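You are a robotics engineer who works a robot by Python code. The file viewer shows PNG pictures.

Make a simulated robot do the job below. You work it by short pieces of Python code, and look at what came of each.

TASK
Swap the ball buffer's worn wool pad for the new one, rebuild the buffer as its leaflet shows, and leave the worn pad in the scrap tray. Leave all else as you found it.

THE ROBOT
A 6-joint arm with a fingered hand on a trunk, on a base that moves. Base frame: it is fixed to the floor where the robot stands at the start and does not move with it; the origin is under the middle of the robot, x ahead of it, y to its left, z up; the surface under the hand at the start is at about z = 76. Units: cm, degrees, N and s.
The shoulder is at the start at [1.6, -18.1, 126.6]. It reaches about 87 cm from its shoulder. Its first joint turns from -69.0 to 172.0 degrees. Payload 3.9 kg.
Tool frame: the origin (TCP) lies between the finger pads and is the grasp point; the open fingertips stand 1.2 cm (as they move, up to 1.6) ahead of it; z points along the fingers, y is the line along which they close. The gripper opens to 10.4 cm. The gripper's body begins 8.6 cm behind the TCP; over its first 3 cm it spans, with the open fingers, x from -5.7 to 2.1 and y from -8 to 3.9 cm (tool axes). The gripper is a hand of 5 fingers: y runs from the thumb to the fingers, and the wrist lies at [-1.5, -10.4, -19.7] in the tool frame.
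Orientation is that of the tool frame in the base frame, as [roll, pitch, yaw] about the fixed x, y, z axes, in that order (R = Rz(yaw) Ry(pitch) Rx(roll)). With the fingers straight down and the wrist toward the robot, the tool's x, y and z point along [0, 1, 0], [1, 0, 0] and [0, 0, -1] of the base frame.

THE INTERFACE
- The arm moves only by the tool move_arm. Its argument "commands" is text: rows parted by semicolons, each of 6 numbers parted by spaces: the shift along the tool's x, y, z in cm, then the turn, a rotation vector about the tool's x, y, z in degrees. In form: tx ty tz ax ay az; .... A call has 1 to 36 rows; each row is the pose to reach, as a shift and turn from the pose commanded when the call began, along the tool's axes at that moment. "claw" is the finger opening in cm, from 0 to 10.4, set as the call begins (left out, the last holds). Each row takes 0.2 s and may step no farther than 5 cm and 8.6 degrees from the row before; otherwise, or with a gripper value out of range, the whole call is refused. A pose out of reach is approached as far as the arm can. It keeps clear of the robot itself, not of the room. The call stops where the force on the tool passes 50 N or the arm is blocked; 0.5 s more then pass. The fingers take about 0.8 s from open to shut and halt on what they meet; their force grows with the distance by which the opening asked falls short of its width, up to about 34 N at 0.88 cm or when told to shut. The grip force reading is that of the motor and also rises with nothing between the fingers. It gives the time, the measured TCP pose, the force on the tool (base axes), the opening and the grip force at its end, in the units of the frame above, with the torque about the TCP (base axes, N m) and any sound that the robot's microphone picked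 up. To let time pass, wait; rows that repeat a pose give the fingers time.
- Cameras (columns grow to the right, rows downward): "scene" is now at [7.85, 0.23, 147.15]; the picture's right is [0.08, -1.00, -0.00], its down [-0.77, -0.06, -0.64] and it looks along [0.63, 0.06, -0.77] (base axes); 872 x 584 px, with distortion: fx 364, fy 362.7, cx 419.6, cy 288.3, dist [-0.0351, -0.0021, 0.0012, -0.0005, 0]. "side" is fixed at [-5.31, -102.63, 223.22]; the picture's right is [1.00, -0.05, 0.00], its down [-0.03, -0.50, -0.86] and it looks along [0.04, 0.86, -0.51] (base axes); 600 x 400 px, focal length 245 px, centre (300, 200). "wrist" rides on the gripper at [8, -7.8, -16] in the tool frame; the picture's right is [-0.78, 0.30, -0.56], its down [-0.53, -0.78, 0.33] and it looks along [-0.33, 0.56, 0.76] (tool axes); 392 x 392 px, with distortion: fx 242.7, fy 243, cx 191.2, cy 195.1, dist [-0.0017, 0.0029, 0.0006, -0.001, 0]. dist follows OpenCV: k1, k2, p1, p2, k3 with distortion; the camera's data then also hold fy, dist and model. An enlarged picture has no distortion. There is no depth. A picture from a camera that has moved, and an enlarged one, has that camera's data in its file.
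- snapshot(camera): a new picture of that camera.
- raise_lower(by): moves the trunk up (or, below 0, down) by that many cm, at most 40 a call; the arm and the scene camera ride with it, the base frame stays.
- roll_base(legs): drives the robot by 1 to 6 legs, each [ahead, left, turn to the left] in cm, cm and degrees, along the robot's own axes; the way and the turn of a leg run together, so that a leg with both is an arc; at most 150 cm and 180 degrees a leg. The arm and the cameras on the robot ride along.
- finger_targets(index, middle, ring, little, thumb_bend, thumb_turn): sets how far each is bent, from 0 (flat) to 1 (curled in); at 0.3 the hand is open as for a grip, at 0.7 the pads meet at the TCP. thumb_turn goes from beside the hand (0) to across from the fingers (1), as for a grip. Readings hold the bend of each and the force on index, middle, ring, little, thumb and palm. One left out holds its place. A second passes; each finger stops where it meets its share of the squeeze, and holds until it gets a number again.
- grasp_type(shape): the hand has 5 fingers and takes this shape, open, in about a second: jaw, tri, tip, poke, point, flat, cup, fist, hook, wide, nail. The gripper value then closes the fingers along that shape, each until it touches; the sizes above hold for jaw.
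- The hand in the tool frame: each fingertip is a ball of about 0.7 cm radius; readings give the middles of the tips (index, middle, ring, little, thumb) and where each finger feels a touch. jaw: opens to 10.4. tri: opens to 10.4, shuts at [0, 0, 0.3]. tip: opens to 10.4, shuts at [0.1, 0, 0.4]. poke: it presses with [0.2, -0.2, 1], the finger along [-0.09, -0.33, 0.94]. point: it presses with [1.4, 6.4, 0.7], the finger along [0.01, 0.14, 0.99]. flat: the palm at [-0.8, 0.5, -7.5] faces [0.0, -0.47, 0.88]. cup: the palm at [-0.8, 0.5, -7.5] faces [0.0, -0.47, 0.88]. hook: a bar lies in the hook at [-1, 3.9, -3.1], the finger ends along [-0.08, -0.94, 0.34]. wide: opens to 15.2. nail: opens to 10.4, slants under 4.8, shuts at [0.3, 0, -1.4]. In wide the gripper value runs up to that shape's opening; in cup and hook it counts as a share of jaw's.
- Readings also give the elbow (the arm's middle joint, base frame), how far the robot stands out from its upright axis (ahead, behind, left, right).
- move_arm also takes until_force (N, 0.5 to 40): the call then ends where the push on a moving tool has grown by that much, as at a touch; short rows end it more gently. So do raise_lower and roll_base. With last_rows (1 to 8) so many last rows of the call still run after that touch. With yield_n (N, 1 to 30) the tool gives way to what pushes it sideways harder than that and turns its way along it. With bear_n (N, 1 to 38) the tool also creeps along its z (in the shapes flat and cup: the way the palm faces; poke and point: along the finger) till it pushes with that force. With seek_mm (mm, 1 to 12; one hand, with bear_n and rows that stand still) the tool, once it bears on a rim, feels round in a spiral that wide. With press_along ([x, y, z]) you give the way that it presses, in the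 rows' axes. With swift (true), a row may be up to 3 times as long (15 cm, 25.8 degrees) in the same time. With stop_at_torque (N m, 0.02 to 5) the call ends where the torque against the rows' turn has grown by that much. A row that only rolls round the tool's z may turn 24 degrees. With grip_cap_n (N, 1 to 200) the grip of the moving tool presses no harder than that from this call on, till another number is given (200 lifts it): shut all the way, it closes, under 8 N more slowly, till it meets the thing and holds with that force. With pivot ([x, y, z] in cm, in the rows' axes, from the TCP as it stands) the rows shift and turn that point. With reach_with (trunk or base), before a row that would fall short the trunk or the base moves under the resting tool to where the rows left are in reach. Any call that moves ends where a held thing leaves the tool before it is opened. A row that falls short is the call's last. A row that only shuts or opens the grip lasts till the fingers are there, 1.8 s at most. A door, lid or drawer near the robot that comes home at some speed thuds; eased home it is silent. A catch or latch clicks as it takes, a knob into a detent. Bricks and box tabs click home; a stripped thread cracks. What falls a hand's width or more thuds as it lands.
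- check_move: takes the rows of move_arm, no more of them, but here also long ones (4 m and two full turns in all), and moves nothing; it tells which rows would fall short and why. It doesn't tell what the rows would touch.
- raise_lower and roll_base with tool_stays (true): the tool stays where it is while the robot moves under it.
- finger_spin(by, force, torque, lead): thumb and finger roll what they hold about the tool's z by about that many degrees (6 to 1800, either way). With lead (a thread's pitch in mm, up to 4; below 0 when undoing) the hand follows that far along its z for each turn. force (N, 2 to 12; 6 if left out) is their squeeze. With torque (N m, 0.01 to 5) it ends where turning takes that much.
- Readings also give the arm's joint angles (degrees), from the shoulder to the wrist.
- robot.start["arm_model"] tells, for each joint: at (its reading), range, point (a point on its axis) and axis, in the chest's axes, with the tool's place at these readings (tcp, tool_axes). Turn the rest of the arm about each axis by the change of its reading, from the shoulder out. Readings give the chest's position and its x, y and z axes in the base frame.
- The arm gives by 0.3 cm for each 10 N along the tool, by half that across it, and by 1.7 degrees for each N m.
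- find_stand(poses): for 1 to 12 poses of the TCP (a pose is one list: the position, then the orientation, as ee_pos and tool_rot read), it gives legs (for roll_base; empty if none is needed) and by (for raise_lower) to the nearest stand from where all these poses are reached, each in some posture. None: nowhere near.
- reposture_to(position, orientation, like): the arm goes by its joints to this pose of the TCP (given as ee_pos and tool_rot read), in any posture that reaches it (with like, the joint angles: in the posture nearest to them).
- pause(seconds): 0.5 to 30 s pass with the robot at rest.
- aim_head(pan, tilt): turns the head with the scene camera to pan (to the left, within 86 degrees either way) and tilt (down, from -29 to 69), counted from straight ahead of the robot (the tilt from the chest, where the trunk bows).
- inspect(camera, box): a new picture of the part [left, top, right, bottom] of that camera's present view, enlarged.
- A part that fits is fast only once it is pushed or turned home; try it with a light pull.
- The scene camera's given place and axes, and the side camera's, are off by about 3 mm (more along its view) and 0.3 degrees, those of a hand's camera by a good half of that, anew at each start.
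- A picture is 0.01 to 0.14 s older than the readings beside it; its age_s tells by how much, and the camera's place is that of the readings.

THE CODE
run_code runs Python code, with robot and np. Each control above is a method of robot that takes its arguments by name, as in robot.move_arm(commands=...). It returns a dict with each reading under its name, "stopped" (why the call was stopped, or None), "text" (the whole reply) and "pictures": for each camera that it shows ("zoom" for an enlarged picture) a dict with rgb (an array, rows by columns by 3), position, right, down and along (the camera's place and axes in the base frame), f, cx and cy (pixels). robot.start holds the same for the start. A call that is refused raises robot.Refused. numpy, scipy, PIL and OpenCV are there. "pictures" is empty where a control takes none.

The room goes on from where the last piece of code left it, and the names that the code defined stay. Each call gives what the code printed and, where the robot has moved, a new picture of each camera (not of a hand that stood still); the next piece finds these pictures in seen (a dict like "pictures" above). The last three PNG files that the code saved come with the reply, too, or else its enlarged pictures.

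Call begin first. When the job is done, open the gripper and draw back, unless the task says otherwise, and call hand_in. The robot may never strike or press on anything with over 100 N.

Request:
begin()

```text
The code runs in /workdir/runs/start0.
t: 0.0
ee_pos: [38.75, -19.53, 106.56]
tool_rot: [-179.9, -0.1, 90.1]
ft_force: [0.2, -0.1, -0.2]
ft_torque: [0.0, -0.02, 0.01]
finger_gap: 10.35
finger_force: 0.1
shape: jaw
bend: [0.3, 0.3, 0.3, 0.3, 0.3, 0.97]
finger forces: [0.1, 0.0, 0.0, 0.1, 0.0, 0.1]
fingertips: [[0.52, 5.7, 0.29], [-1.17, 5.89, 0.45], [-2.78, 6.0, -0.05], [-4.32, 5.65, -1.94], [0.08, -5.84, 0.26]]
joint angles: [27.3, 35.5, 0.0, 134.5, -141.0, 115.2, -153.3]
elbow: [16.39, -37.27, 103.69]
trunk travel left (down, up): [-37.0, 8.7]
robot x, y, heading: [0.04, -0.38, 0.1]
stands out: [46.4, 28.4, 28.4, 45.2]
chest position: [-2.35, -0.33, 126.65]
chest axes: [[0.9998, 0.0001, -0.0222], [0.0, 1.0, 0.0028], [0.0222, -0.0028, 0.9998]]
head pan, tilt: [4.7, 49.3]
at 0 s; pictures: scene, wrist, side
```

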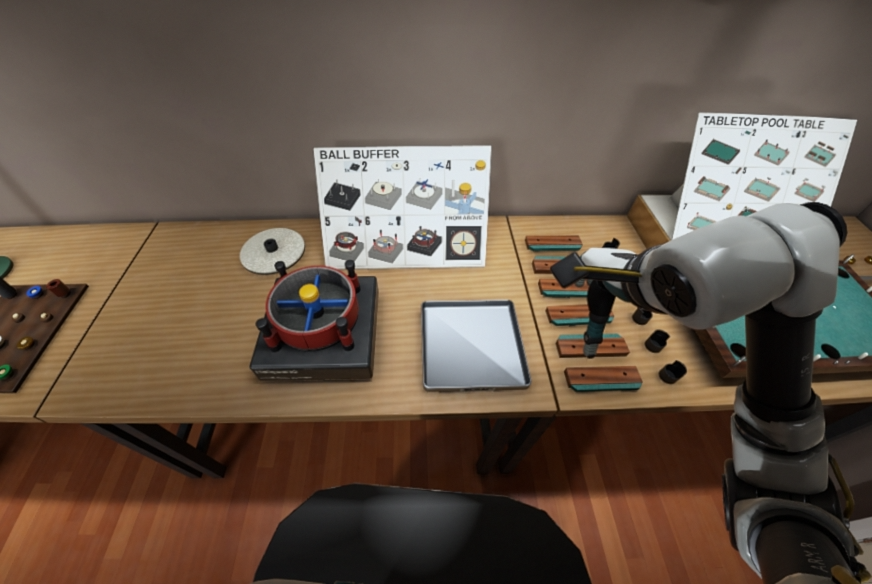

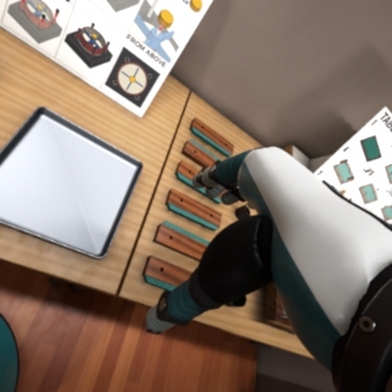

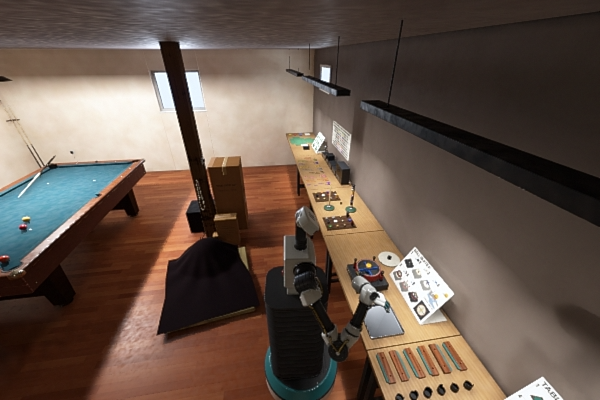

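```python
from PIL import Image
import os
print(robot.start.keys())
print(robot.start['arm_model'])
def sv(p,name): Image.fromarray(p['rgb']).save(name)
r=robot.inspect(camera='scene',box=[305,135,505,275]); sv(r['pictures']['zoom'],'a.png'); print(r['text']); print({k:v for k,v in r['pictures']['zoom'].items() if k!='rgb'}, r['pictures']['zoom']['rgb'].shape)
r=robot.inspect(camera='scene',box=[225,215,405,395]); sv(r['pictures']['zoom'],'b.png')
```

```text
dict_keys(['stopped', 'text', 't', 'ee_pos', 'tool_rot', 'ft_force', 'ft_torque', 'finger_gap', 'finger_force', 'shape', 'bend', 'finger forces', 'fingertips', 'joint angles', 'elbow', 'trunk travel left (down, up)', 'robot x, y, heading', 'stands out', 'chest position', 'chest axes', 'head pan, tilt', 'pictures', 'arm_model'])
{'at': [27.28, 35.54, 0.0, 134.52, -140.99, 115.24, -153.32], 'range': [[-66.0, 170.0], [-23.0, 147.0], [0.0, 0.0], [2.0, 144.0], [-164.0, 164.0], [-115.0, 115.0], [-172.0, 172.0]], 'point': [[3.92, -10.8, 0.14], [3.92, -17.77, 0.16], [7.62, -23.56, -7.01], [18.93, -37.07, -22.34], [25.19, -34.34, -14.84], [30.67, -20.38, 0.59], [34.07, -20.4, -3.74]], 'axis': [[-0.0001, -1.0, 0.0028], [-0.8885, -0.0012, -0.459], [0.0, 0.0, 0.0], [-0.2668, -0.8123, 0.5187], [0.3716, 0.4099, 0.833], [-0.3524, 0.8924, -0.2819], [0.6184, -0.004, -0.7859]], 'slides': [False, False, False, False, False, False, False], 'tcp': [41.53, -18.98, -18.92], 'tool_axes': [[0.0005, 1.0, -0.0047], [0.9998, -0.0004, 0.0209], [0.0209, -0.0047, -0.9998]]}
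4.10 times; it has an f, cx and cy of its own
{'position': array([  7.85,   0.23, 147.15]), 'right': array([ 0.0825, -0.9966, -0.0046]), 'down': array([-0.7701, -0.0608, -0.6351]), 'along': array([ 0.6326,  0.056 , -0.7724]), 'f': 1492.5, 'cx': 496.3, 'cy': 638.0, 'age_s': 0.049} (583, 872, 3)
at 0 s; pictures: a.png, b.png
```

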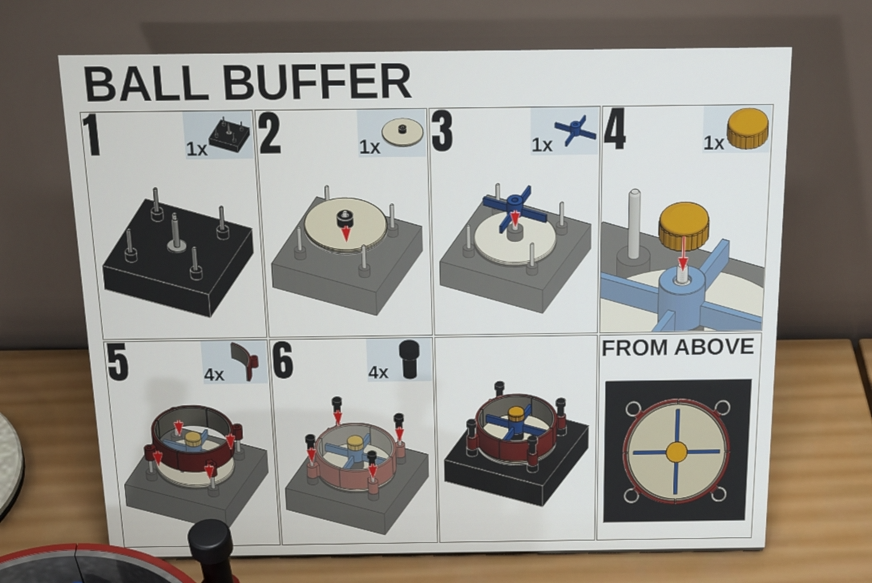

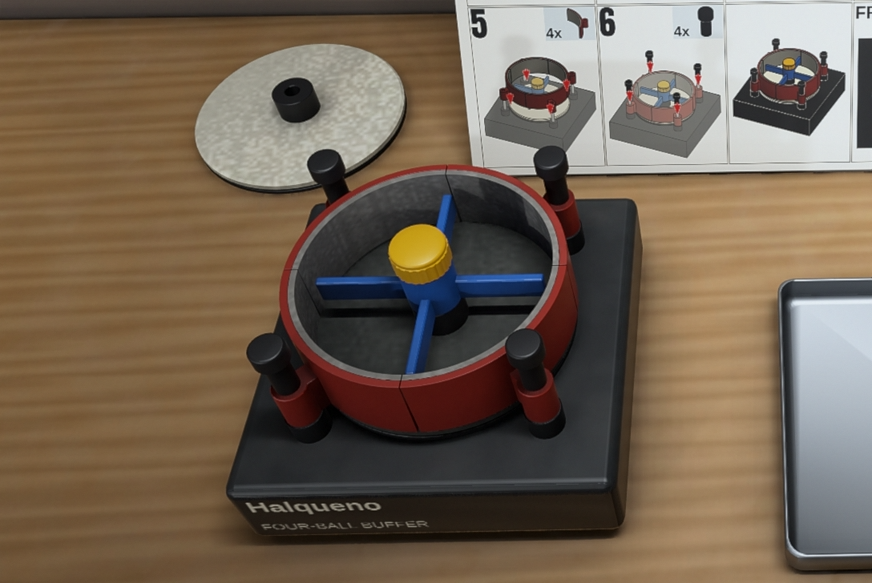

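```python
def insp(cam,box,name=None):
    r=robot.inspect(camera=cam,box=box); p=r['pictures']['zoom']
    if name: sv(p,name)
    return p
p=insp('scene',[315,155,410,215],'a.png')
p=insp('scene',[400,155,495,220],'b.png')
p=insp('scene',[320,210,415,270],'c.png')
```

```text
at 0 s; pictures: a.png, b.png, c.png
```

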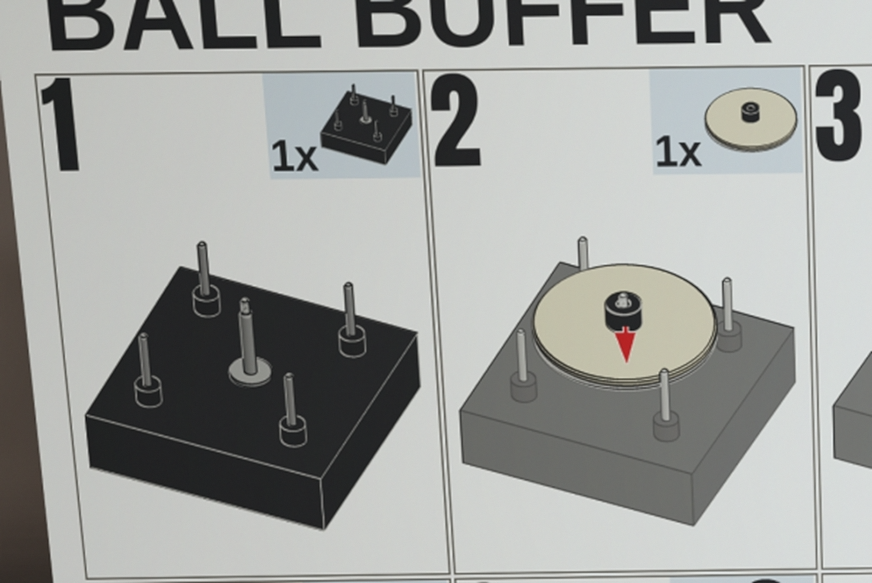

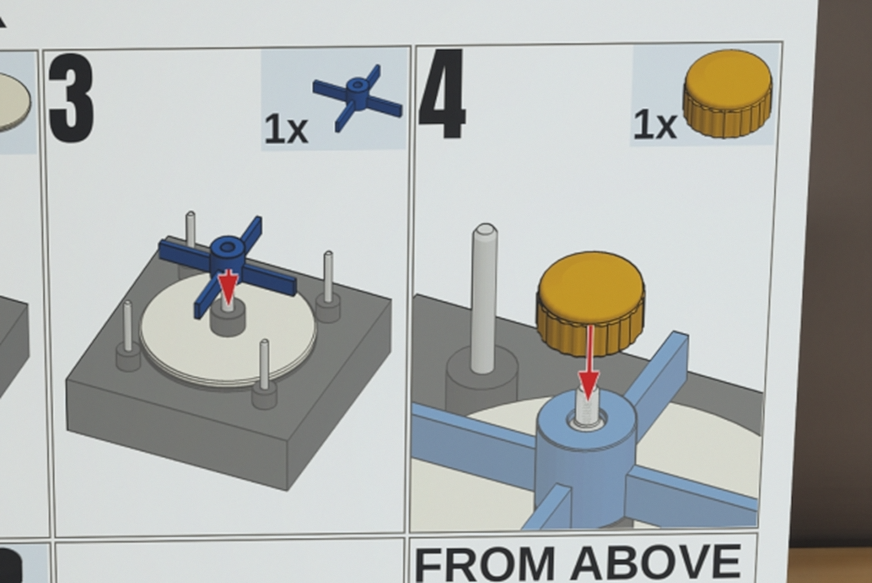

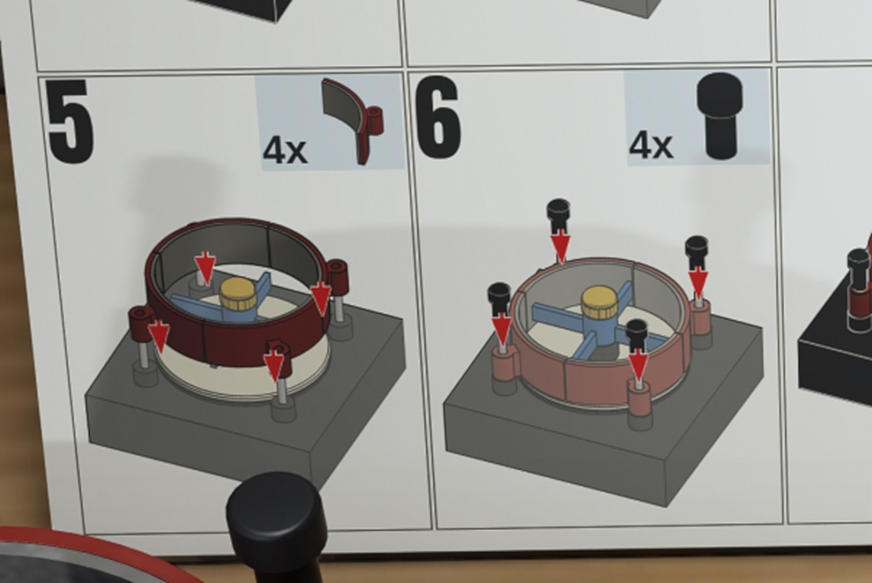

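```python
p=insp('scene',[400,210,495,270],'a.png')
p=insp('scene',[250,255,370,360],'b.png')
p=insp('side',[330,230,470,350],'c.png')
```

```text
at 0 s; pictures: a.png, b.png, c.png
```

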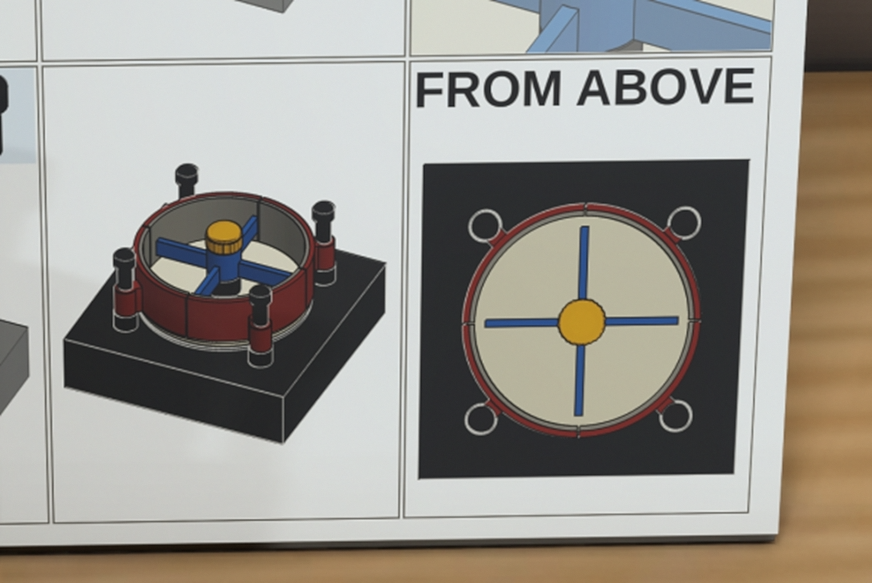

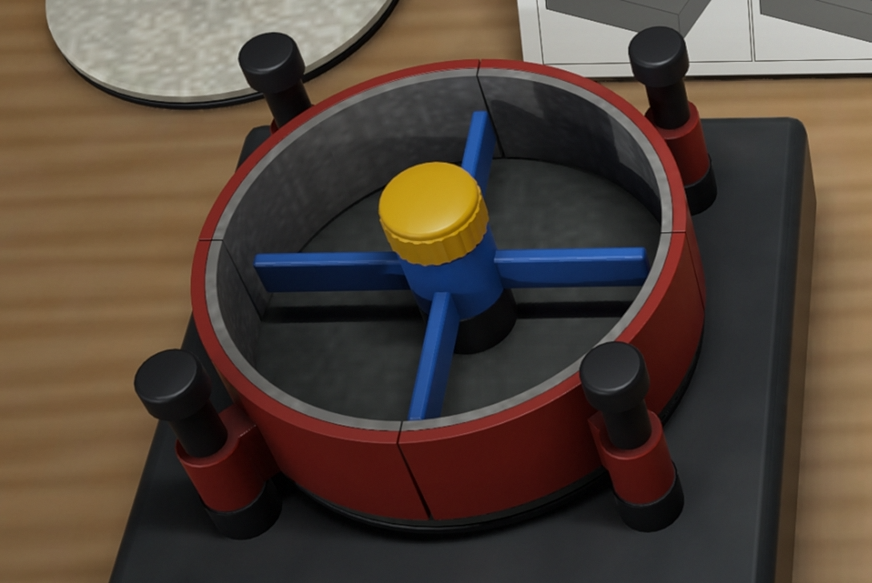

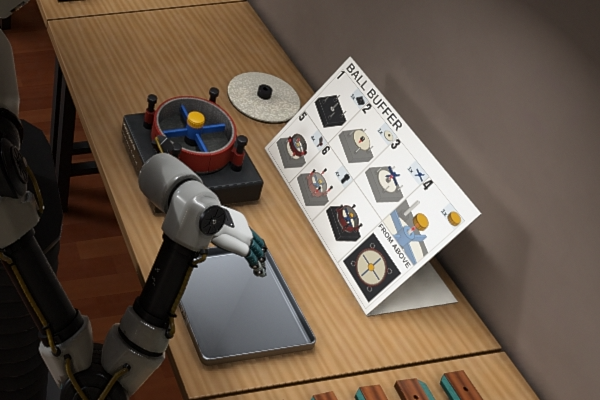

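```python
import cv2
from scipy.spatial.transform import Rotation as Rot
np.set_printoptions(precision=2,suppress=True,linewidth=150)
print({k:v for k,v in robot.start['pictures']['scene'].items() if k!='rgb'})
print({k:v for k,v in robot.start['pictures']['wrist'].items() if k!='rgb'})
def camR(p):
    R=np.array([p['right'],p['down'],p['along']],float).T
    u,s,vt=np.linalg.svd(R); return u@vt
def camK(p):
    return np.array([[p['f'],0,p['cx']],[0,p.get('fy',p['f']),p['cy']],[0,0,1.]])
def camD(p): return np.array(p.get('dist',[0,0,0,0,0]),float)
def ray(p,u,v):
    n=cv2.undistortPoints(np.array([[[u,v]]],float),camK(p),camD(p))[0,0]
    d=camR(p)@np.array([n[0],n[1],1.]); return np.array(p['position'],float),d/np.linalg.norm(d)
def atz(p,u,v,z):
    o,d=ray(p,u,v); return o+d*(z-o[2])/d[2]
def proj(p,X):
    X=np.atleast_2d(np.array(X,float)); c=(X-np.array(p['position']))@camR(p)
    uv,_=cv2.projectPoints(c,np.zeros(3),np.zeros(3),camK(p),camD(p)); return uv[:,0,:].squeeze()
def tri(obs):
    A=np.zeros((3,3));b=np.zeros(3);rs=[]
    for p,u,v in obs:
        o,d=ray(p,u,v);M=np.eye(3)-np.outer(d,d);A+=M;b+=M@o;rs.append((o,M))
    X=np.linalg.solve(A,b);return X,[round(float(np.linalg.norm(M@(X-o))),2) for o,M in rs]
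S0=robot.start['pictures']['scene']
zb=insp('scene',[250,255,370,360]); zB=insp('scene',[225,215,405,395])
for n,(u,v) in dict(tableFL=(37,418),tableFR=(557,411),tableBR=(508,216),tableBL=(159,222),trayFL=(424,389),trayFR=(530,388),trayBR=(513,301),trayBL=(422,302),leafL=(326,268),leafR=(485,266),pad=(272,251),baseFL=(256,381),baseFR=(371,381)).items():
    print(n,atz(S0,u,v,76))
for z in (84,86,88,90):
    print(z,[atz(zb,u,v,z) for u,v in [(269,55),(658,48),(170,377),(613,370),(430,199)]])
```

```text
{'position': array([  7.85,   0.23, 147.15]), 'right': array([ 0.08, -1.  , -0.  ]), 'down': array([-0.77, -0.06, -0.64]), 'along': array([ 0.63,  0.06, -0.77]), 'f': 364.0, 'cx': 419.6, 'cy': 288.3, 'fy': 362.7, 'dist': array([-0.04, -0.  ,  0.  , -0.  ,  0.  ]), 'model': 'radial', 'age_s': 0.049}
{'position': array([ 31.14, -11.58, 122.75]), 'right': array([ 0.3 , -0.78,  0.56]), 'down': array([-0.78, -0.54, -0.33]), 'along': array([ 0.55, -0.33, -0.76]), 'f': 242.7, 'cx': 191.2, 'cy': 195.1, 'fy': 243.0, 'dist': array([-0.,  0.,  0., -0.,  0.]), 'model': 'radial', 'age_s': 0.037}
tableFL [25.76 80.55 76.  ]
tableFR [ 36.68 -24.51  76.  ]
tableBR [ 96.68 -19.03  76.  ]
tableBL [86.27 87.28 76.  ]
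trayFL [39.29  2.25 76.  ]
trayFR [ 41.21 -19.62  76.  ]
trayBR [ 63.89 -17.88  76.  ]
trayBL [61.81  4.44 76.  ]
leafL [71.17 30.82 76.  ]
leafR [ 75.2  -11.37  76.  ]
pad [76.39 47.56 76.  ]
baseFL [38.09 37.71 76.  ]
baseFR [40.17 13.46 76.  ]
84 [array([64.22, 38.78, 84.  ]), array([65.95, 22.05, 84.  ]), array([47.57, 37.05, 84.  ]), array([49.23, 20.33, 84.  ]), array([56.89, 29.59, 84.  ])]
86 [array([62.43, 37.56, 86.  ]), array([64.11, 21.36, 86.  ]), array([46.32, 35.88, 86.  ]), array([47.92, 19.69, 86.  ]), array([55.34, 28.66, 86.  ])]
88 [array([60.65, 36.33, 88.  ]), array([62.27, 20.67, 88.  ]), array([45.06, 34.72, 88.  ]), array([46.6 , 19.05, 88.  ]), array([53.79, 27.73, 88.  ])]
90 [array([58.86, 35.11, 90.  ]), array([60.43, 19.98, 90.  ]), array([43.8 , 33.55, 90.  ]), array([45.29, 18.42, 90.  ]), array([52.23, 26.8 , 90.  ])]
at 0 s; pictures: 010_zoom.png, 011_zoom.png
```

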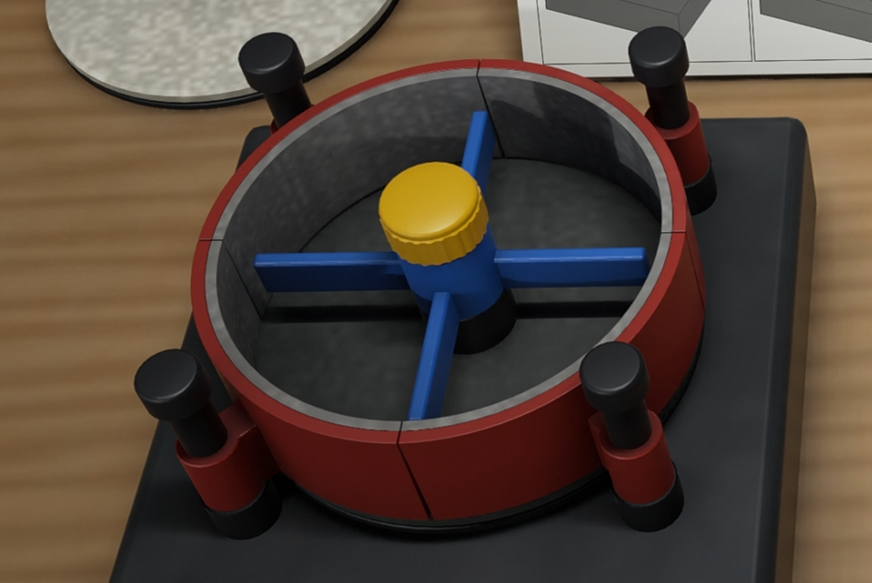

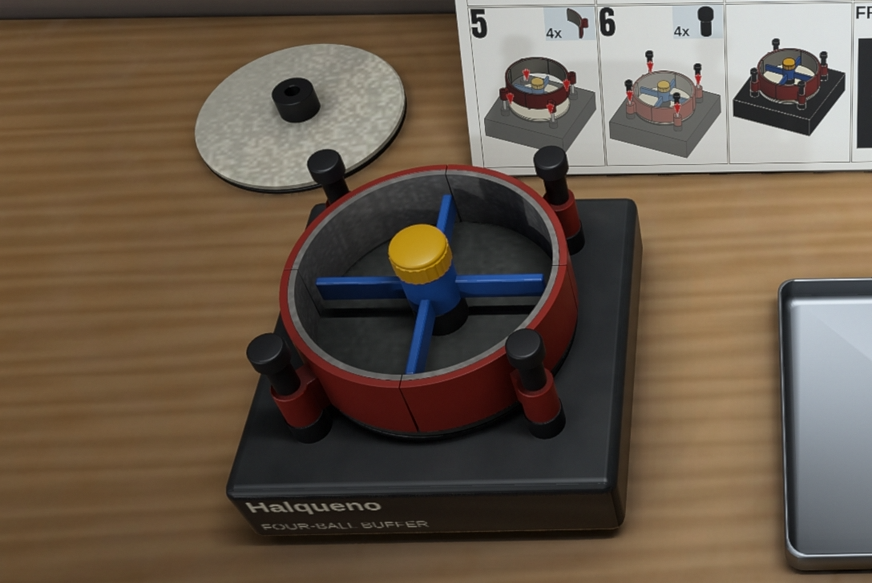

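```python
def brief(r):
    print('t',r['t'],'stop',r['stopped'],'pos',r['ee_pos'],'rot',r['tool_rot'],'F',r['ft_force'],'T',r['ft_torque'],'gap',r['finger_gap'],'ff',r['finger forces'])
views={'s0':zb,'s0B':zB}
def box_around(p,X,w,h=None):
    u,v=proj(p,X); h=h or w*2/3
    H,W=p['rgb'].shape[:2]
    l=min(max(u-w/2,0),W-w); t=min(max(v-h/2,0),H-h)
    return [int(l),int(t),int(l+w),int(t+h)]
def snap(c): return robot.snapshot(camera=c)['pictures'][c]
def look(c,X,w,name=None,h=None):
    p=snap(c); 
    if c=='wrist' and h is None: h=w
    return insp(c,box_around(p,X,w,h),name)
r=robot.roll_base(legs=[[0,0,5.8],[0,24,0]]); print(r['text'])
views['s1']=look('scene',[52,27,87],160,'a.png')
r=robot.roll_base(legs=[[0,24,0]]); print(r['text'])
r=robot.aim_head(pan=-15,tilt=52)
views['s2']=look('scene',[52,27,87],160,'b.png')
```

```text
t: 2.8
ee_pos: [38.15, 7.7, 106.54]
tool_rot: [-179.9, -0.1, 95.7]
ft_force: [0.2, 0.3, -0.3]
ft_torque: [0.0, 0.01, 0.0]
finger_gap: 10.35
finger_force: 0.0
shape: jaw
bend: [0.3, 0.3, 0.3, 0.3, 0.3, 0.97]
finger forces: [0.1, 0.1, 0.0, 0.0, 0.1, 0.1]
fingertips: [[0.52, 5.7, 0.29], [-1.17, 5.89, 0.45], [-2.78, 6.0, -0.05], [-4.32, 5.65, -1.94], [0.08, -5.84, 0.26]]
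joint angles: [27.3, 35.4, 0.0, 134.5, -141.0, 115.3, -153.4]
elbow: [17.38, -12.24, 103.76]
trunk travel left (down, up): [-37.0, 8.7]
robot x, y, heading: [-2.24, 23.23, 5.7]
stands out: [46.4, 28.8, 28.4, 45.0]
chest position: [-4.62, 22.71, 126.61]
chest axes: [[0.9949, 0.0986, -0.0222], [-0.0986, 0.9951, 0.0018], [0.0223, 0.0004, 0.9998]]
head pan, tilt: [4.7, 49.3]
t: 5.3
ee_pos: [35.77, 31.65, 106.54]
tool_rot: [-180.0, -0.2, 95.5]
ft_force: [0.5, -0.3, 0.0]
ft_torque: [-0.01, 0.02, 0.02]
finger_gap: 10.35
finger_force: 0.1
shape: jaw
bend: [0.3, 0.3, 0.3, 0.3, 0.3, 0.97]
finger forces: [0.0, 0.0, 0.0, 0.0, 0.0, 0.0]
fingertips: [[0.52, 5.7, 0.29], [-1.17, 5.89, 0.45], [-2.78, 6.0, -0.05], [-4.32, 5.65, -1.94], [0.08, -5.84, 0.26]]
joint angles: [27.3, 35.3, 0.0, 134.5, -141.1, 115.3, -153.4]
elbow: [15.05, 11.68, 103.58]
trunk travel left (down, up): [-37.0, 8.7]
robot x, y, heading: [-4.83, 47.08, 5.5]
stands out: [46.5, 28.7, 28.4, 45.1]
chest position: [-7.07, 46.76, 126.56]
chest axes: [[0.9952, 0.0955, -0.0221], [-0.0955, 0.9954, 0.003], [0.0223, -0.0008, 0.9998]]
head pan, tilt: [4.7, 49.3]
at 7 s; pictures: scene, wrist, side, a.png, b.png
```

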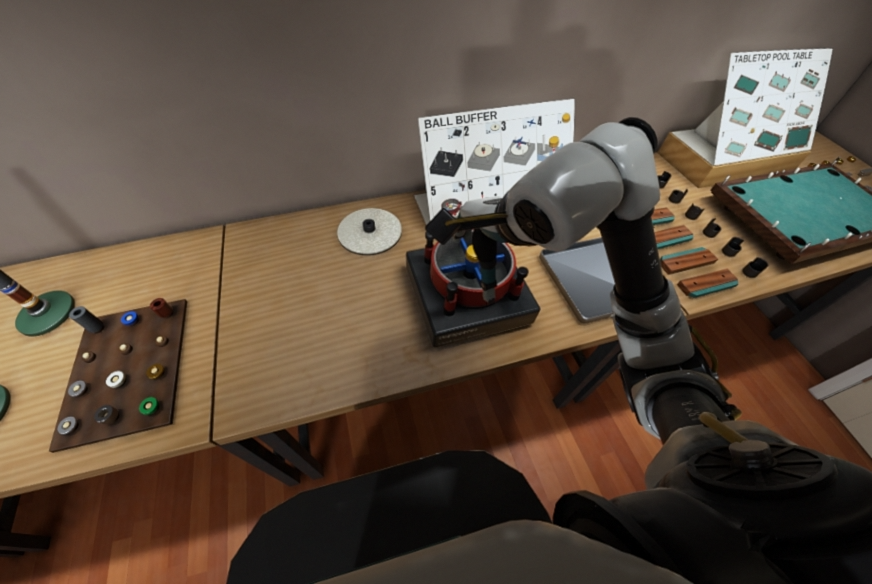

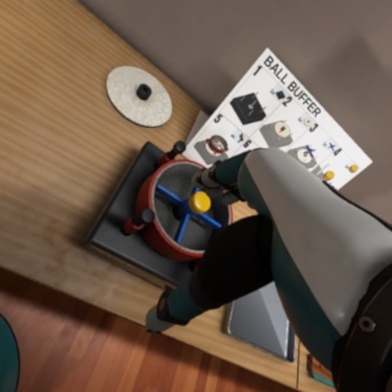

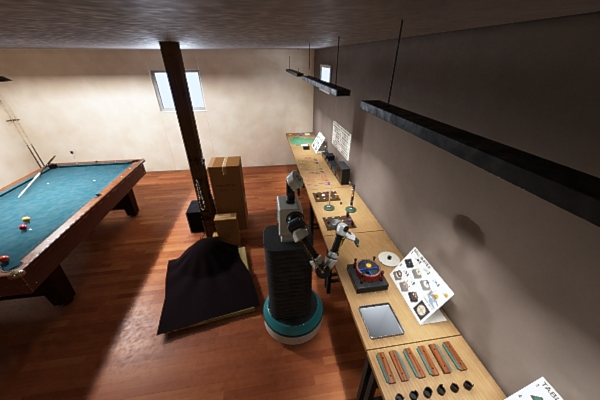

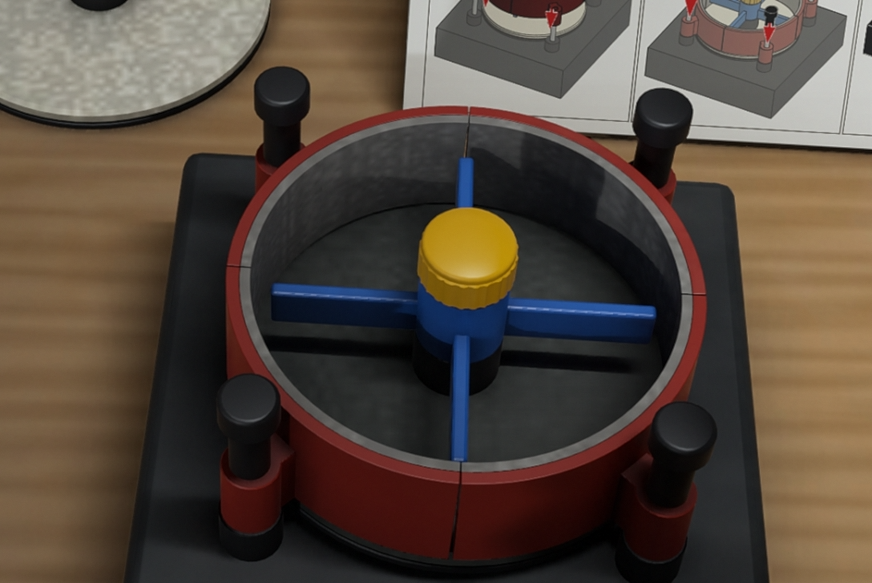

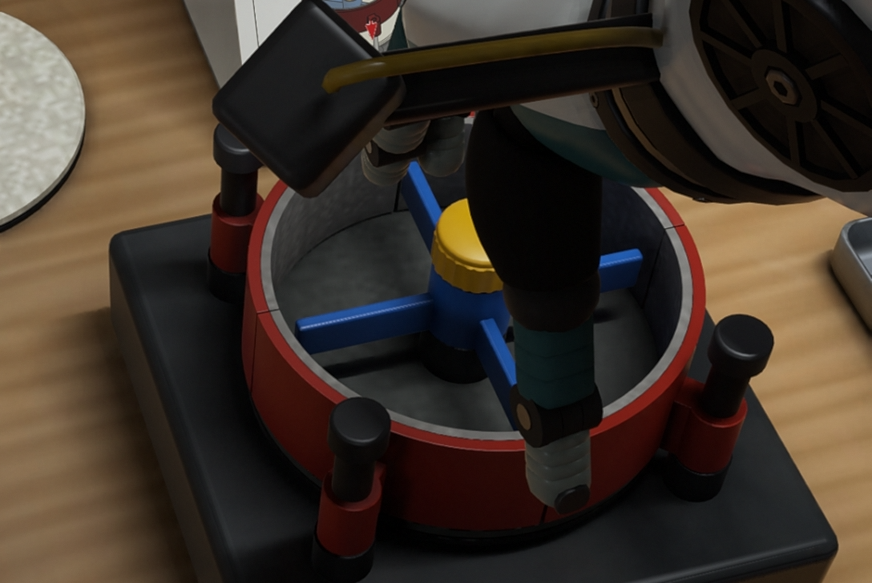

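```python
F={'BL':[('s0',269,53),('s1',282,87)],
'BR':[('s0',658,47),('s1',663,108)],
'FL':[('s0',170,376),('s1',248,400),('s2',358,421)],
'FR':[('s0',612,369),('s1',685,428),('s2',743,338)],
'nut':[('s0',430,197),('s1',468,244)],
'seamB':[('s0',479,60),('s1',469,107)],
'seamL':[('s0',200,240),('s1',227,266),('s2',258,313)],
'seamR':[('s0',685,232),('s1',705,295),('s2',683,225)],
'seamF':[('s0',399,443),('s1',460,484)],
'seamFbot':[('s0',430,519),('s1',452,558),('s2',543,525)],
'armL':[('s0',256,258),('s1',274,288),('s2',298,325)],
'armR':[('s0',644,251),('s1',655,311),('s2',640,253)],
}
for k,o in F.items():
    print(k,*tri([(views[a],u,v) for a,u,v in o]))
last=[None]
def st():
    r=robot.pause(seconds=0.5); last[0]=r; return r
def Rof(r): return Rot.from_euler('xyz',r['tool_rot'],degrees=True).as_matrix()
def Rdown(yaw): return Rot.from_euler('xyz',[180,0,yaw],degrees=True).as_matrix()
def rows_to(p0,R0,wps,step=2.5,astep=6.0):
    rows=[];pc=np.array(p0,float);Rc=R0
    for p,R in wps:
        p=np.array(p,float);R=Rc if R is None else R
        rv=Rot.from_matrix(Rc.T@R).as_rotvec()
        n=max(1,int(np.ceil(max(np.linalg.norm(p-pc)/step,np.degrees(np.linalg.norm(rv))/astep)-1e-6)))
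        for i in range(1,n+1):
            pi=pc+(p-pc)*i/n;Ri=Rc@Rot.from_rotvec(rv*i/n).as_matrix()
            rows.append(np.r_[R0.T@(pi-np.array(p0)),Rot.from_matrix(R0.T@Ri).as_rotvec(degrees=True)])
        pc=p;Rc=R
    return rows
def fmt(rows): return '; '.join(' '.join('%.3f'%x for x in r) for r in rows)
def mv(rows,**kw):
    r=robot.move_arm(commands=fmt(rows),**kw); last[0]=r; return r
def goto(p,R=None,step=2.5,astep=6.0,hold=0,**kw):
    while True:
        r=last[0]
        rows=rows_to(r['ee_pos'],Rof(r),[(p,R)],step,astep)
        rows+= [rows[-1]]*hold
        r=mv(rows[:36],**kw)
        if len(rows)-hold<=36 or r['stopped']: break
    if r['stopped']: print('STOP:',r['stopped'])
    return r
def chk(wps):
    r=last[0]; rows=rows_to(r['ee_pos'],Rof(r),wps,1000,170)
    return robot.check_move(commands=fmt(rows))['text']
st()
for yaw in (50,95.8,140,185):
    print(yaw,chk([([40,30,102],Rdown(yaw)),([42,32,92],None),([43,18,92],None),([58,19,92],None),([57,34,92],None),([50,26,84],None),([50,60,80],None),([76,47,80],None),([51,-7,82],None)]))
```

```text
BL [57.26 34.   91.84] [0.04, 0.04]
BR [58.96 19.42 91.61] [0.03, 0.03]
FL [42.81 32.57 91.68] [0.03, 0.09, 0.1]
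FR [44.27 17.9  91.66] [0.04, 0.08, 0.07]
nut [50.86 25.98 91.77] [0.07, 0.07]
seamB [59.25 26.84 89.95] [0.03, 0.03]
seamL [49.88 34.75 89.75] [0.01, 0.08, 0.08]
seamR [51.81 17.23 89.53] [0.03, 0.09, 0.07]
seamF [41.94 25.03 89.75] [0.03, 0.03]
seamFbot [41.83 25.07 84.92] [0.04, 0.09, 0.05]
armL [50.08 33.07 88.54] [0.05, 0.1, 0.06]
armR [51.58 18.88 88.47] [0.04, 0.08, 0.04]
50 would fall short: row 1, 2, 3, 4, 5, 6, 7, 8, 9 (row 1: joint 5 at its end (1 is at the shoulder); short by 5.7 cm and 42.0 degrees; another posture of the arm reaches the last pose; with reach_with the robot looks for a place from which the rows are in reach)
fingertips at the last pose, as now bent (base frame): [[55.7, -10.1, 81.9], [54.7, -11.5, 81.8], [53.6, -12.8, 82.2], [52.5, -13.8, 84.2], [46.4, -3.1, 82.0]]
95.8 would fall short: row 4, 5, 6, 7, 8, 9 (row 4: joint 6 at its end (1 is at the shoulder); short by 11.9 cm and 0.0 degrees; another posture of the arm reaches the last pose; with reach_with the robot looks for a place from which the rows are in reach)
fingertips at the last pose, as now bent (base frame): [[56.6, -5.7, 81.9], [56.9, -7.4, 81.8], [57.1, -9.1, 82.2], [57.0, -10.6, 84.1], [45.0, -7.5, 82.0]]
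140 would fall short: row 1, 2, 3, 4, 5, 6, 7, 8, 9 (row 1: joint 6 at its end (1 is at the shoulder); short by 3.4 cm and 23.0 degrees; the last pose is in reach with the trunk moved by -15.0 cm; with reach_with the robot looks for a place from which the rows are in reach)
fingertips at the last pose, as now bent (base frame): [[54.2, -2.0, 81.9], [55.6, -3.1, 81.8], [56.9, -4.1, 82.2], [57.9, -5.3, 84.1], [47.1, -11.4, 82.1]]
185 would fall short: row 1, 2, 3, 4, 5, 6, 7, 8, 9 (row 1: joint 6 at its end (1 is at the shoulder); short by 4.8 cm and 66.0 degrees; no clear posture reaches the last pose from here; it does with the base 7.1 cm ahead and -7.1 to the left and the trunk moved by -15.0; with reach_with the robot looks for a place from which the rows are in reach)
fingertips at the last pose, as now bent (base frame): [[49.8, -1.1, 81.9], [51.5, -0.9, 81.8], [53.2, -0.7, 82.2], [54.7, -0.8, 84.1], [51.4, -12.7, 82.0]]
at 7 s; pictures: scene, wrist, side
```

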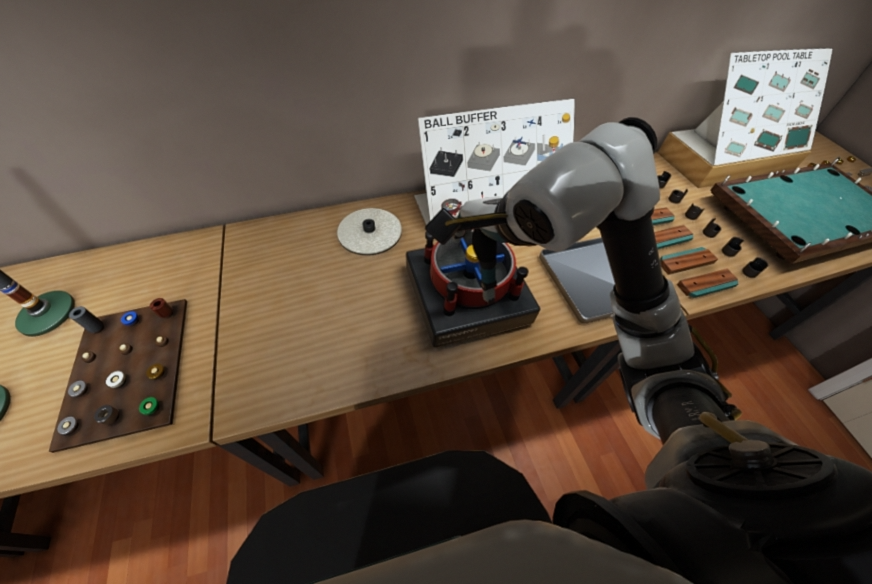

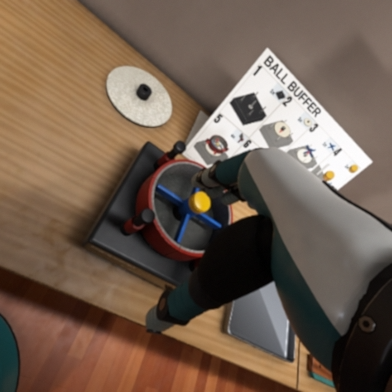

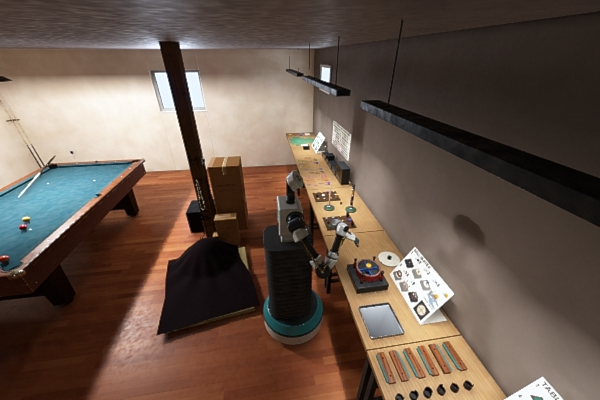

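```python
AM=robot.start['arm_model']
q_at=np.array(AM['at']);PT=np.array(AM['point']);AX=np.array(AM['axis']);RNG=np.array(AM['range'])
TCP0=np.array(AM['tcp']);TA0=np.array(AM['tool_axes']).T
u_,s_,v_=np.linalg.svd(TA0);TA0=u_@v_
def fk(q):
    R=np.eye(3);t=np.zeros(3);pts=[];axs=[]
    for i in range(7):
        pts.append(R@PT[i]+t);axs.append(R@AX[i])
        if i==2: continue
        Ri=Rot.from_rotvec(AX[i]/np.linalg.norm(AX[i])*np.radians(q[i]-q_at[i])).as_matrix()
        t=R@(PT[i]-Ri@PT[i])+t;R=R@Ri
    return R@TCP0+t,R@TA0,np.array(pts),np.array(axs)
IDX=[0,1,3,4,5,6]
def ik(p,R,q0,it=60):
    q=np.array(q0,float)
    for _ in range(it):
        pc,Rc,pts,axs=fk(q)
        e=np.r_[p-pc,30*Rot.from_matrix(R@Rc.T).as_rotvec()]
        if np.linalg.norm(e)<0.01: break
        J=np.array([np.r_[np.cross(axs[i],pc-pts[i]),30*axs[i]] for i in IDX]).T
        dq=J.T@np.linalg.solve(J@J.T+1.0*np.eye(6),e)
        m=np.abs(dq).max()
        if m>0.4: dq*=0.4/m
        q[IDX]+=np.degrees(dq)
    q=(q+180)%360-180
    return q,np.linalg.norm(e)
def margin(q): return min(min(q[i]-RNG[i,0],RNG[i,1]-q[i]) for i in IDX)
def tochest(r,p,R,dz=0,dxy=(0,0)):
    C=np.array(r['chest axes']).T;c=np.array(r['chest position'])+[dxy[0],dxy[1],dz]
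    return C.T@(np.array(p)-c),C.T@R
def allsol(p,R,n=40):
    S=[];rng=np.random.default_rng(0)
    for _ in range(n):
        q0=rng.uniform(RNG[:,0],RNG[:,1]);q,e=ik(p,R,q0)
        if e<0.05 and margin(q)>-10 and not any(np.abs(q-s).max()<2 for s in S): S.append(q)
    return S
r=last[0]
print(fk(r['joint angles'])[0],tochest(r,r['ee_pos'],Rof(r))[0])
for dz in (-10,0,8):
  for yaw in (50,95.8,140):
    for s in allsol(*tochest(r,[50.8,26,90],Rdown(yaw),dz),n=25):
        print(dz,yaw,s.round(),round(margin(s)),'elbow',(fk(s)[2][3]).round())
```

```text
[ 41.55 -18.89 -18.9 ] [ 41.63 -19.17 -19.05]
-10 50 [  33.   16.    0.  107.  170.  110. -146.] -6 elbow [ 24. -27. -25.]
-10 50 [  34.   -6.    0.   98.  -32. -101.   33.] 14 elbow [ 25. -14. -26.]
-10 95.8 [  30.   32.    0.  100. -148.   91. -175.] -3 elbow [ 21. -35. -23.]
-10 95.8 [-46. 146.   0. 109.  11. -15. 135.] 1 elbow [ 26. -36.  17.]
-10 95.8 [ -46.  156.    0.   95.  -77.    2. -127.] -9 elbow [ 28. -31.  19.]
-10 95.8 [  30.    8.    0.  109.    9. -100.    3.] 15 elbow [ 23. -23. -27.]
-10 140 [  36.   33.    0.   81. -122.   91.  137.] 24 elbow [ 23. -36. -20.]
-10 140 [-49. 144.   0. 101.  49.  18.  58.] 3 elbow [ 26. -37.  16.]
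-10 140 [  34.   22.    0.  101.   48. -102.  -28.] 13 elbow [ 24. -30. -23.]
0 50 [  24.   14.    0.  101.  169.   96. -141.] -5 elbow [ 20. -26. -28.]
0 50 [ 24.  -6.   0.  92. -31. -87.  40.] 17 elbow [ 20. -15. -29.]
0 95.8 [  21.   29.    0.   94. -152.   76. -178.] -6 elbow [ 17. -34. -26.]
0 95.8 [-63. 151.   0.  96. -20. -17. 170.] -4 elbow [ 31. -34.  11.]
0 95.8 [ 20.   7.   0. 102.   7. -84.   1.] 30 elbow [ 18. -22. -30.]
0 140 [  28.   30.    0.   74. -123.   80.  128.] 35 elbow [ 20. -35. -24.]
0 140 [-64. 153.   0.  98.  88.  24.  25.] -6 elbow [ 32. -33.  10.]
0 140 [ 27.  19.   0.  94.  44. -90. -37.] 25 elbow [ 21. -29. -26.]
8 50 [  19.   12.    0.   92.  167.   83. -137.] -3 elbow [ 17. -25. -29.]
8 50 [ 20.  -5.   0.  82. -32. -75.  47.] 18 elbow [ 18. -15. -30.]
8 95.8 [  17.   25.    0.   85. -154.   64.  177.] -5 elbow [ 15. -32. -28.]
8 95.8 [ 16.   6.   0.  92.   6. -70.  -0.] 29 elbow [ 16. -21. -31.]
8 140 [  25.   27.    0.   64. -124.   71.  119.] 40 elbow [ 19. -33. -25.]
8 140 [ 24.  17.   0.  84.  42. -80. -45.] 35 elbow [ 19. -27. -28.]
at 7 s; pictures: none, as the robot has not moved
```

```python
r=robot.raise_lower(by=8); last[0]=r; brief(r)
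try:
    r=robot.reposture_to(position=[38,28,112],orientation=[180,0,95.8],like=[20,7,0,115,7,-100,1]); last[0]=r; print(r['text'])
except robot.Refused as e: print('refused',e)
```

```text
t 8.6 stop None pos [35.83, 31.73, 114.37] rot [-179.9, -0.3, 95.5] F [0.9, 0.1, -0.7] T [0.02, -0.01, -0.03] gap 10.35 ff [0.0, 0.0, 0.1, 0.0, 0.1, 0.1]
t: 16.1
ee_pos: [38.06, 28.11, 111.95]
tool_rot: [180.0, -0.2, 95.7]
ft_force: [-0.1, 0.0, -0.2]
ft_torque: [0.0, 0.0, -0.01]
finger_gap: 10.37
finger_force: 0.0
shape: jaw
bend: [0.3, 0.3, 0.3, 0.3, 0.3, 0.97]
finger forces: [0.0, 0.0, 0.1, 0.1, 0.0, 0.1]
fingertips: [[0.52, 5.7, 0.29], [-1.17, 5.89, 0.45], [-2.78, 6.0, -0.05], [-4.32, 5.65, -1.94], [0.08, -5.84, 0.26]]
joint angles: [-31.1, 130.1, 0.0, 141.2, 26.5, -39.6, 111.1]
elbow: [13.71, 5.58, 151.39]
trunk travel left (down, up): [-45.0, 0.7]
robot x, y, heading: [-4.83, 47.07, 5.5]
stands out: [48.3, 28.7, 28.4, 51.9]
chest position: [-7.61, 46.77, 134.6]
chest axes: [[0.9954, 0.0955, -0.0008], [-0.0955, 0.9954, 0.0031], [0.0011, -0.003, 1.0]]
head pan, tilt: [-15.1, 52.0]
at 16 s; pictures: scene, wrist, side
```

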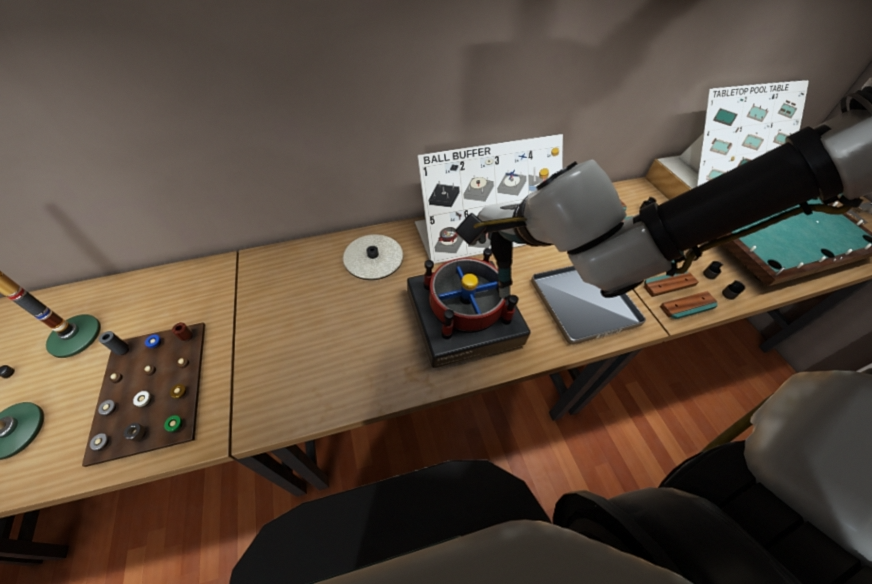

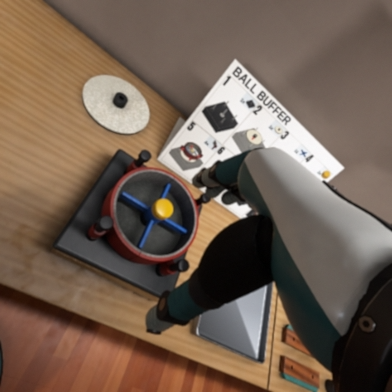

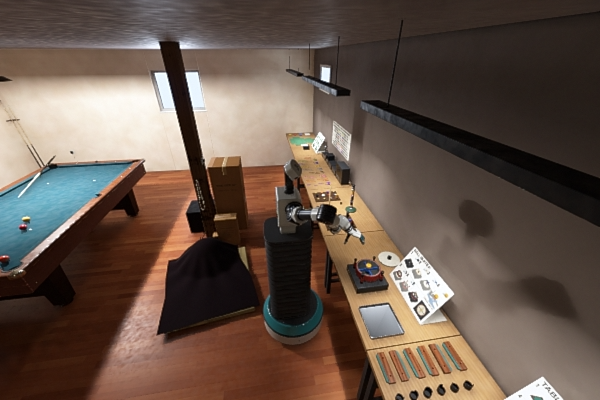

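```python
r=last[0]
for p,yaw in (([38,28,112],95.8),([40,28,104],95.8),([45,28,104],95.8),([45,45,102],95.8),([42,50,100],110)):
    for s in allsol(*tochest(r,p,Rdown(yaw)),n=25):
        print(p,yaw,s.round(),round(margin(s)),'elbow',(fk(s)[2][3]).round())
```

```text
[38, 28, 112] 95.8 [  20.   46.    0.  127. -136.  100. -154.] 15 elbow [ 15. -42. -20.]
[38, 28, 112] 95.8 [  21.    3.    0.  136.    3. -120.    2.] -5 elbow [ 18. -19. -30.]
[38, 28, 112] 95.8 [-31. 129.   0. 141.  27. -40. 110.] 3 elbow [ 17. -44.  16.]
[40, 28, 104] 95.8 [  10.   40.    0.  121. -145.   88. -161.] 11 elbow [ 11. -39. -24.]
[40, 28, 104] 95.8 [  10.    3.    0.  129.    3. -102.    2.] 13 elbow [ 13. -20. -32.]
[40, 28, 104] 95.8 [-49. 137.   0. 129.   4. -36. 133.] 10 elbow [ 24. -40.  14.]
[45, 28, 104] 95.8 [  18.   33.    0.  111. -149.   88. -169.] 3 elbow [ 15. -36. -25.]
[45, 28, 104] 95.8 [ 17.   4.   0. 118.   4. -99.   1.] 16 elbow [ 17. -20. -30.]
[45, 28, 104] 95.8 [-51. 145.   0. 118.   2. -26. 143.] 2 elbow [ 27. -37.  15.]
[45, 45, 102] 95.8 [ 17.  -8.   0. 113. 173.  93. 177.] -9 elbow [ 16. -13. -30.]
at 16 s; pictures: none, as the robot has not moved
```

```python
qB=np.array([20,7,0,102,7,-84,1.])
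for zrel in (-33,-45,-57):
  for yaw in (45,90,135):
    print('z',zrel,'yaw',yaw)
    for x in (48,58,68,78):
        row=[]
        for y in (-50,-40,-30,-20,-10,0,10):
            q,e=ik(np.array([x,y,zrel]),Rdown(yaw),qB)
            row.append('%4d/%3d'%(margin(q),q[1]) if e<0.05 else '    --  ')
        print('  x',x,' '.join(row))
```

```text
z -33 yaw 45
  x 48   31/ 44   19/ 24   16/  0    1/-21  -18/-41  -31/-54  -37/-60
  x 58   35/ 27   27/ 15   23/  0    8/-14   -5/-28  -15/-38  -20/-43
  x 68   28/ 19   33/ 10   23/  0   12/-10    2/-20   -4/-27     --  
  x 78     --       --       --       --       --       --       --  
z -33 yaw 90
  x 48   43/ 65   29/ 49   22/ 22   15/ -7   -9/-32  -30/-53  -43/-66
  x 58   42/ 39   35/ 29   28/ 13   18/ -4    1/-21  -12/-35  -21/-44
  x 68     --     42/ 19   32/  9   19/ -3    7/-15   -2/-25   -9/-32
  x 78     --       --       --       --       --       --       --  
z -33 yaw 135
  x 48   33/ 57   38/ 54   29/ 38   14/ 14    8/-12  -12/-35  -28/-51
  x 58   27/ 37   25/ 33   22/ 23   18/  8   14/ -8    0/-23  -12/-35
  x 68     --       --     33/ 15   28/  5   17/ -5    6/-16   -1/-24
  x 78     --       --       --       --       --       --       --  
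z -45 yaw 45
  x 48   48/ 32   39/ 18   23/  0    5/-17   -9/-32  -19/-42  -25/-48
  x 58   46/ 23   35/ 12   23/  0   10/-12    0/-23   -9/-32  -14/-37
  x 68     --     20/  9   23/  0   14/ -8    5/-17     --       --  
  x 78     --       --       --       --       --       --       --  
z -45 yaw 90
  x 48   57/ 46   44/ 34   37/ 15   17/ -5   -2/-25  -18/-41  -27/-50
  x 58   55/ 32   46/ 23   33/ 10   19/ -3    4/-18   -6/-29  -14/-37
  x 68     --     25/ 16   30/  7   20/ -2    9/-13    1/-21     --  
  x 78     --       --       --       --       --       --       --  
z -45 yaw 135
  x 48   38/ 45   42/ 40   38/ 28   31/ 10   12/-10   -4/-27  -18/-41
  x 58     --     38/ 28   37/ 19   29/  6   16/ -6    3/-19   -7/-30
  x 68     --       --       --     28/  5   18/ -4    8/-14     --  
  x 78     --       --       --       --       --       --       --  
z -57 yaw 45
  x 48   46/ 23   36/ 13   23/  0   10/-12    0/-23   -8/-31  -13/-36
  x 58     --     33/ 10   23/  0   13/ -9    4/-18   -2/-24     --  
  x 68     --       --       --       --       --       --       --  
  x 78     --       --       --       --       --       --       --  
z -57 yaw 90
  x 48   56/ 33   47/ 24   34/ 11   19/ -3    4/-18   -6/-29  -13/-36
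  x 58     --     41/ 18   31/  8   20/ -2    9/-13    0/-22   -4/-27
  x 68     --       --       --       --       --       --       --  
  x 78     --       --       --       --       --       --       --  
z -57 yaw 135
  x 48     --     50/ 30   43/ 20   30/  7   15/ -7    2/-20   -8/-31
  x 58     --       --     32/ 15   28/  5   17/ -5    7/-15    0/-23
  x 68     --       --       --       --       --       --       --  
  x 78     --       --       --       --       --       --       --
at 16 s; pictures: none, as the robot has not moved
```

```python
r=robot.roll_base(legs=[[0,28,0]]); last[0]=r; brief(r); print(r['robot x, y, heading'])
p=[41,50,103]
for s in allsol(*tochest(r,p,Rdown(95.8)),n=25): print(s.round(),margin(s))
q,e=ik(*tochest(r,p,Rdown(95.8)),qB)
try:
    r=robot.reposture_to(position=p,orientation=[180,0,95.8],like=[float(x) for x in q]); last[0]=r; print(r['text'])
except robot.Refused as e: print('refused',e)
```

```text
t 18.6 stop None pos [35.22, 56.01, 112.05] rot [-179.9, -0.1, 95.7] F [0.8, 0.1, 0.0] T [-0.05, -0.01, 0.0] gap 10.37 ff [0.0, 0.0, 0.1, 0.1, 0.0, 0.0]
[-7.19, 75.37, 5.1]
[  11.   47.    0.  108. -137.   77. -167.] 5.343457903853732
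[ 11.  21.   0. 121.  19. -93.  11.] 22.330328953336192
[-50. 128.   0. 118.   5. -26. 124.] 16.128733922193106
t: 23.4
ee_pos: [41.01, 49.86, 103.03]
tool_rot: [-179.8, 0.1, 95.6]
ft_force: [0.0, -0.3, 0.3]
ft_torque: [0.06, 0.02, 0.02]
finger_gap: 10.37
finger_force: 0.1
shape: jaw
bend: [0.3, 0.3, 0.3, 0.3, 0.3, 0.97]
finger forces: [0.0, 0.1, 0.0, 0.0, 0.0, 0.0]
fingertips: [[0.52, 5.7, 0.29], [-1.17, 5.89, 0.45], [-2.78, 6.0, -0.05], [-4.32, 5.65, -1.94], [0.08, -5.84, 0.26]]
joint angles: [11.3, 19.8, 0.0, 121.5, 17.8, -94.2, 9.8]
elbow: [5.21, 46.86, 104.69]
trunk travel left (down, up): [-45.0, 0.8]
robot x, y, heading: [-7.19, 75.36, 5.1]
stands out: [53.4, 28.8, 28.4, 36.1]
chest position: [-10.28, 74.71, 134.64]
chest axes: [[0.9956, 0.094, -0.0008], [-0.094, 0.9956, 0.0027], [0.0011, -0.0026, 1.0]]
head pan, tilt: [-15.1, 52.0]
at 23 s; pictures: scene, wrist, side
```

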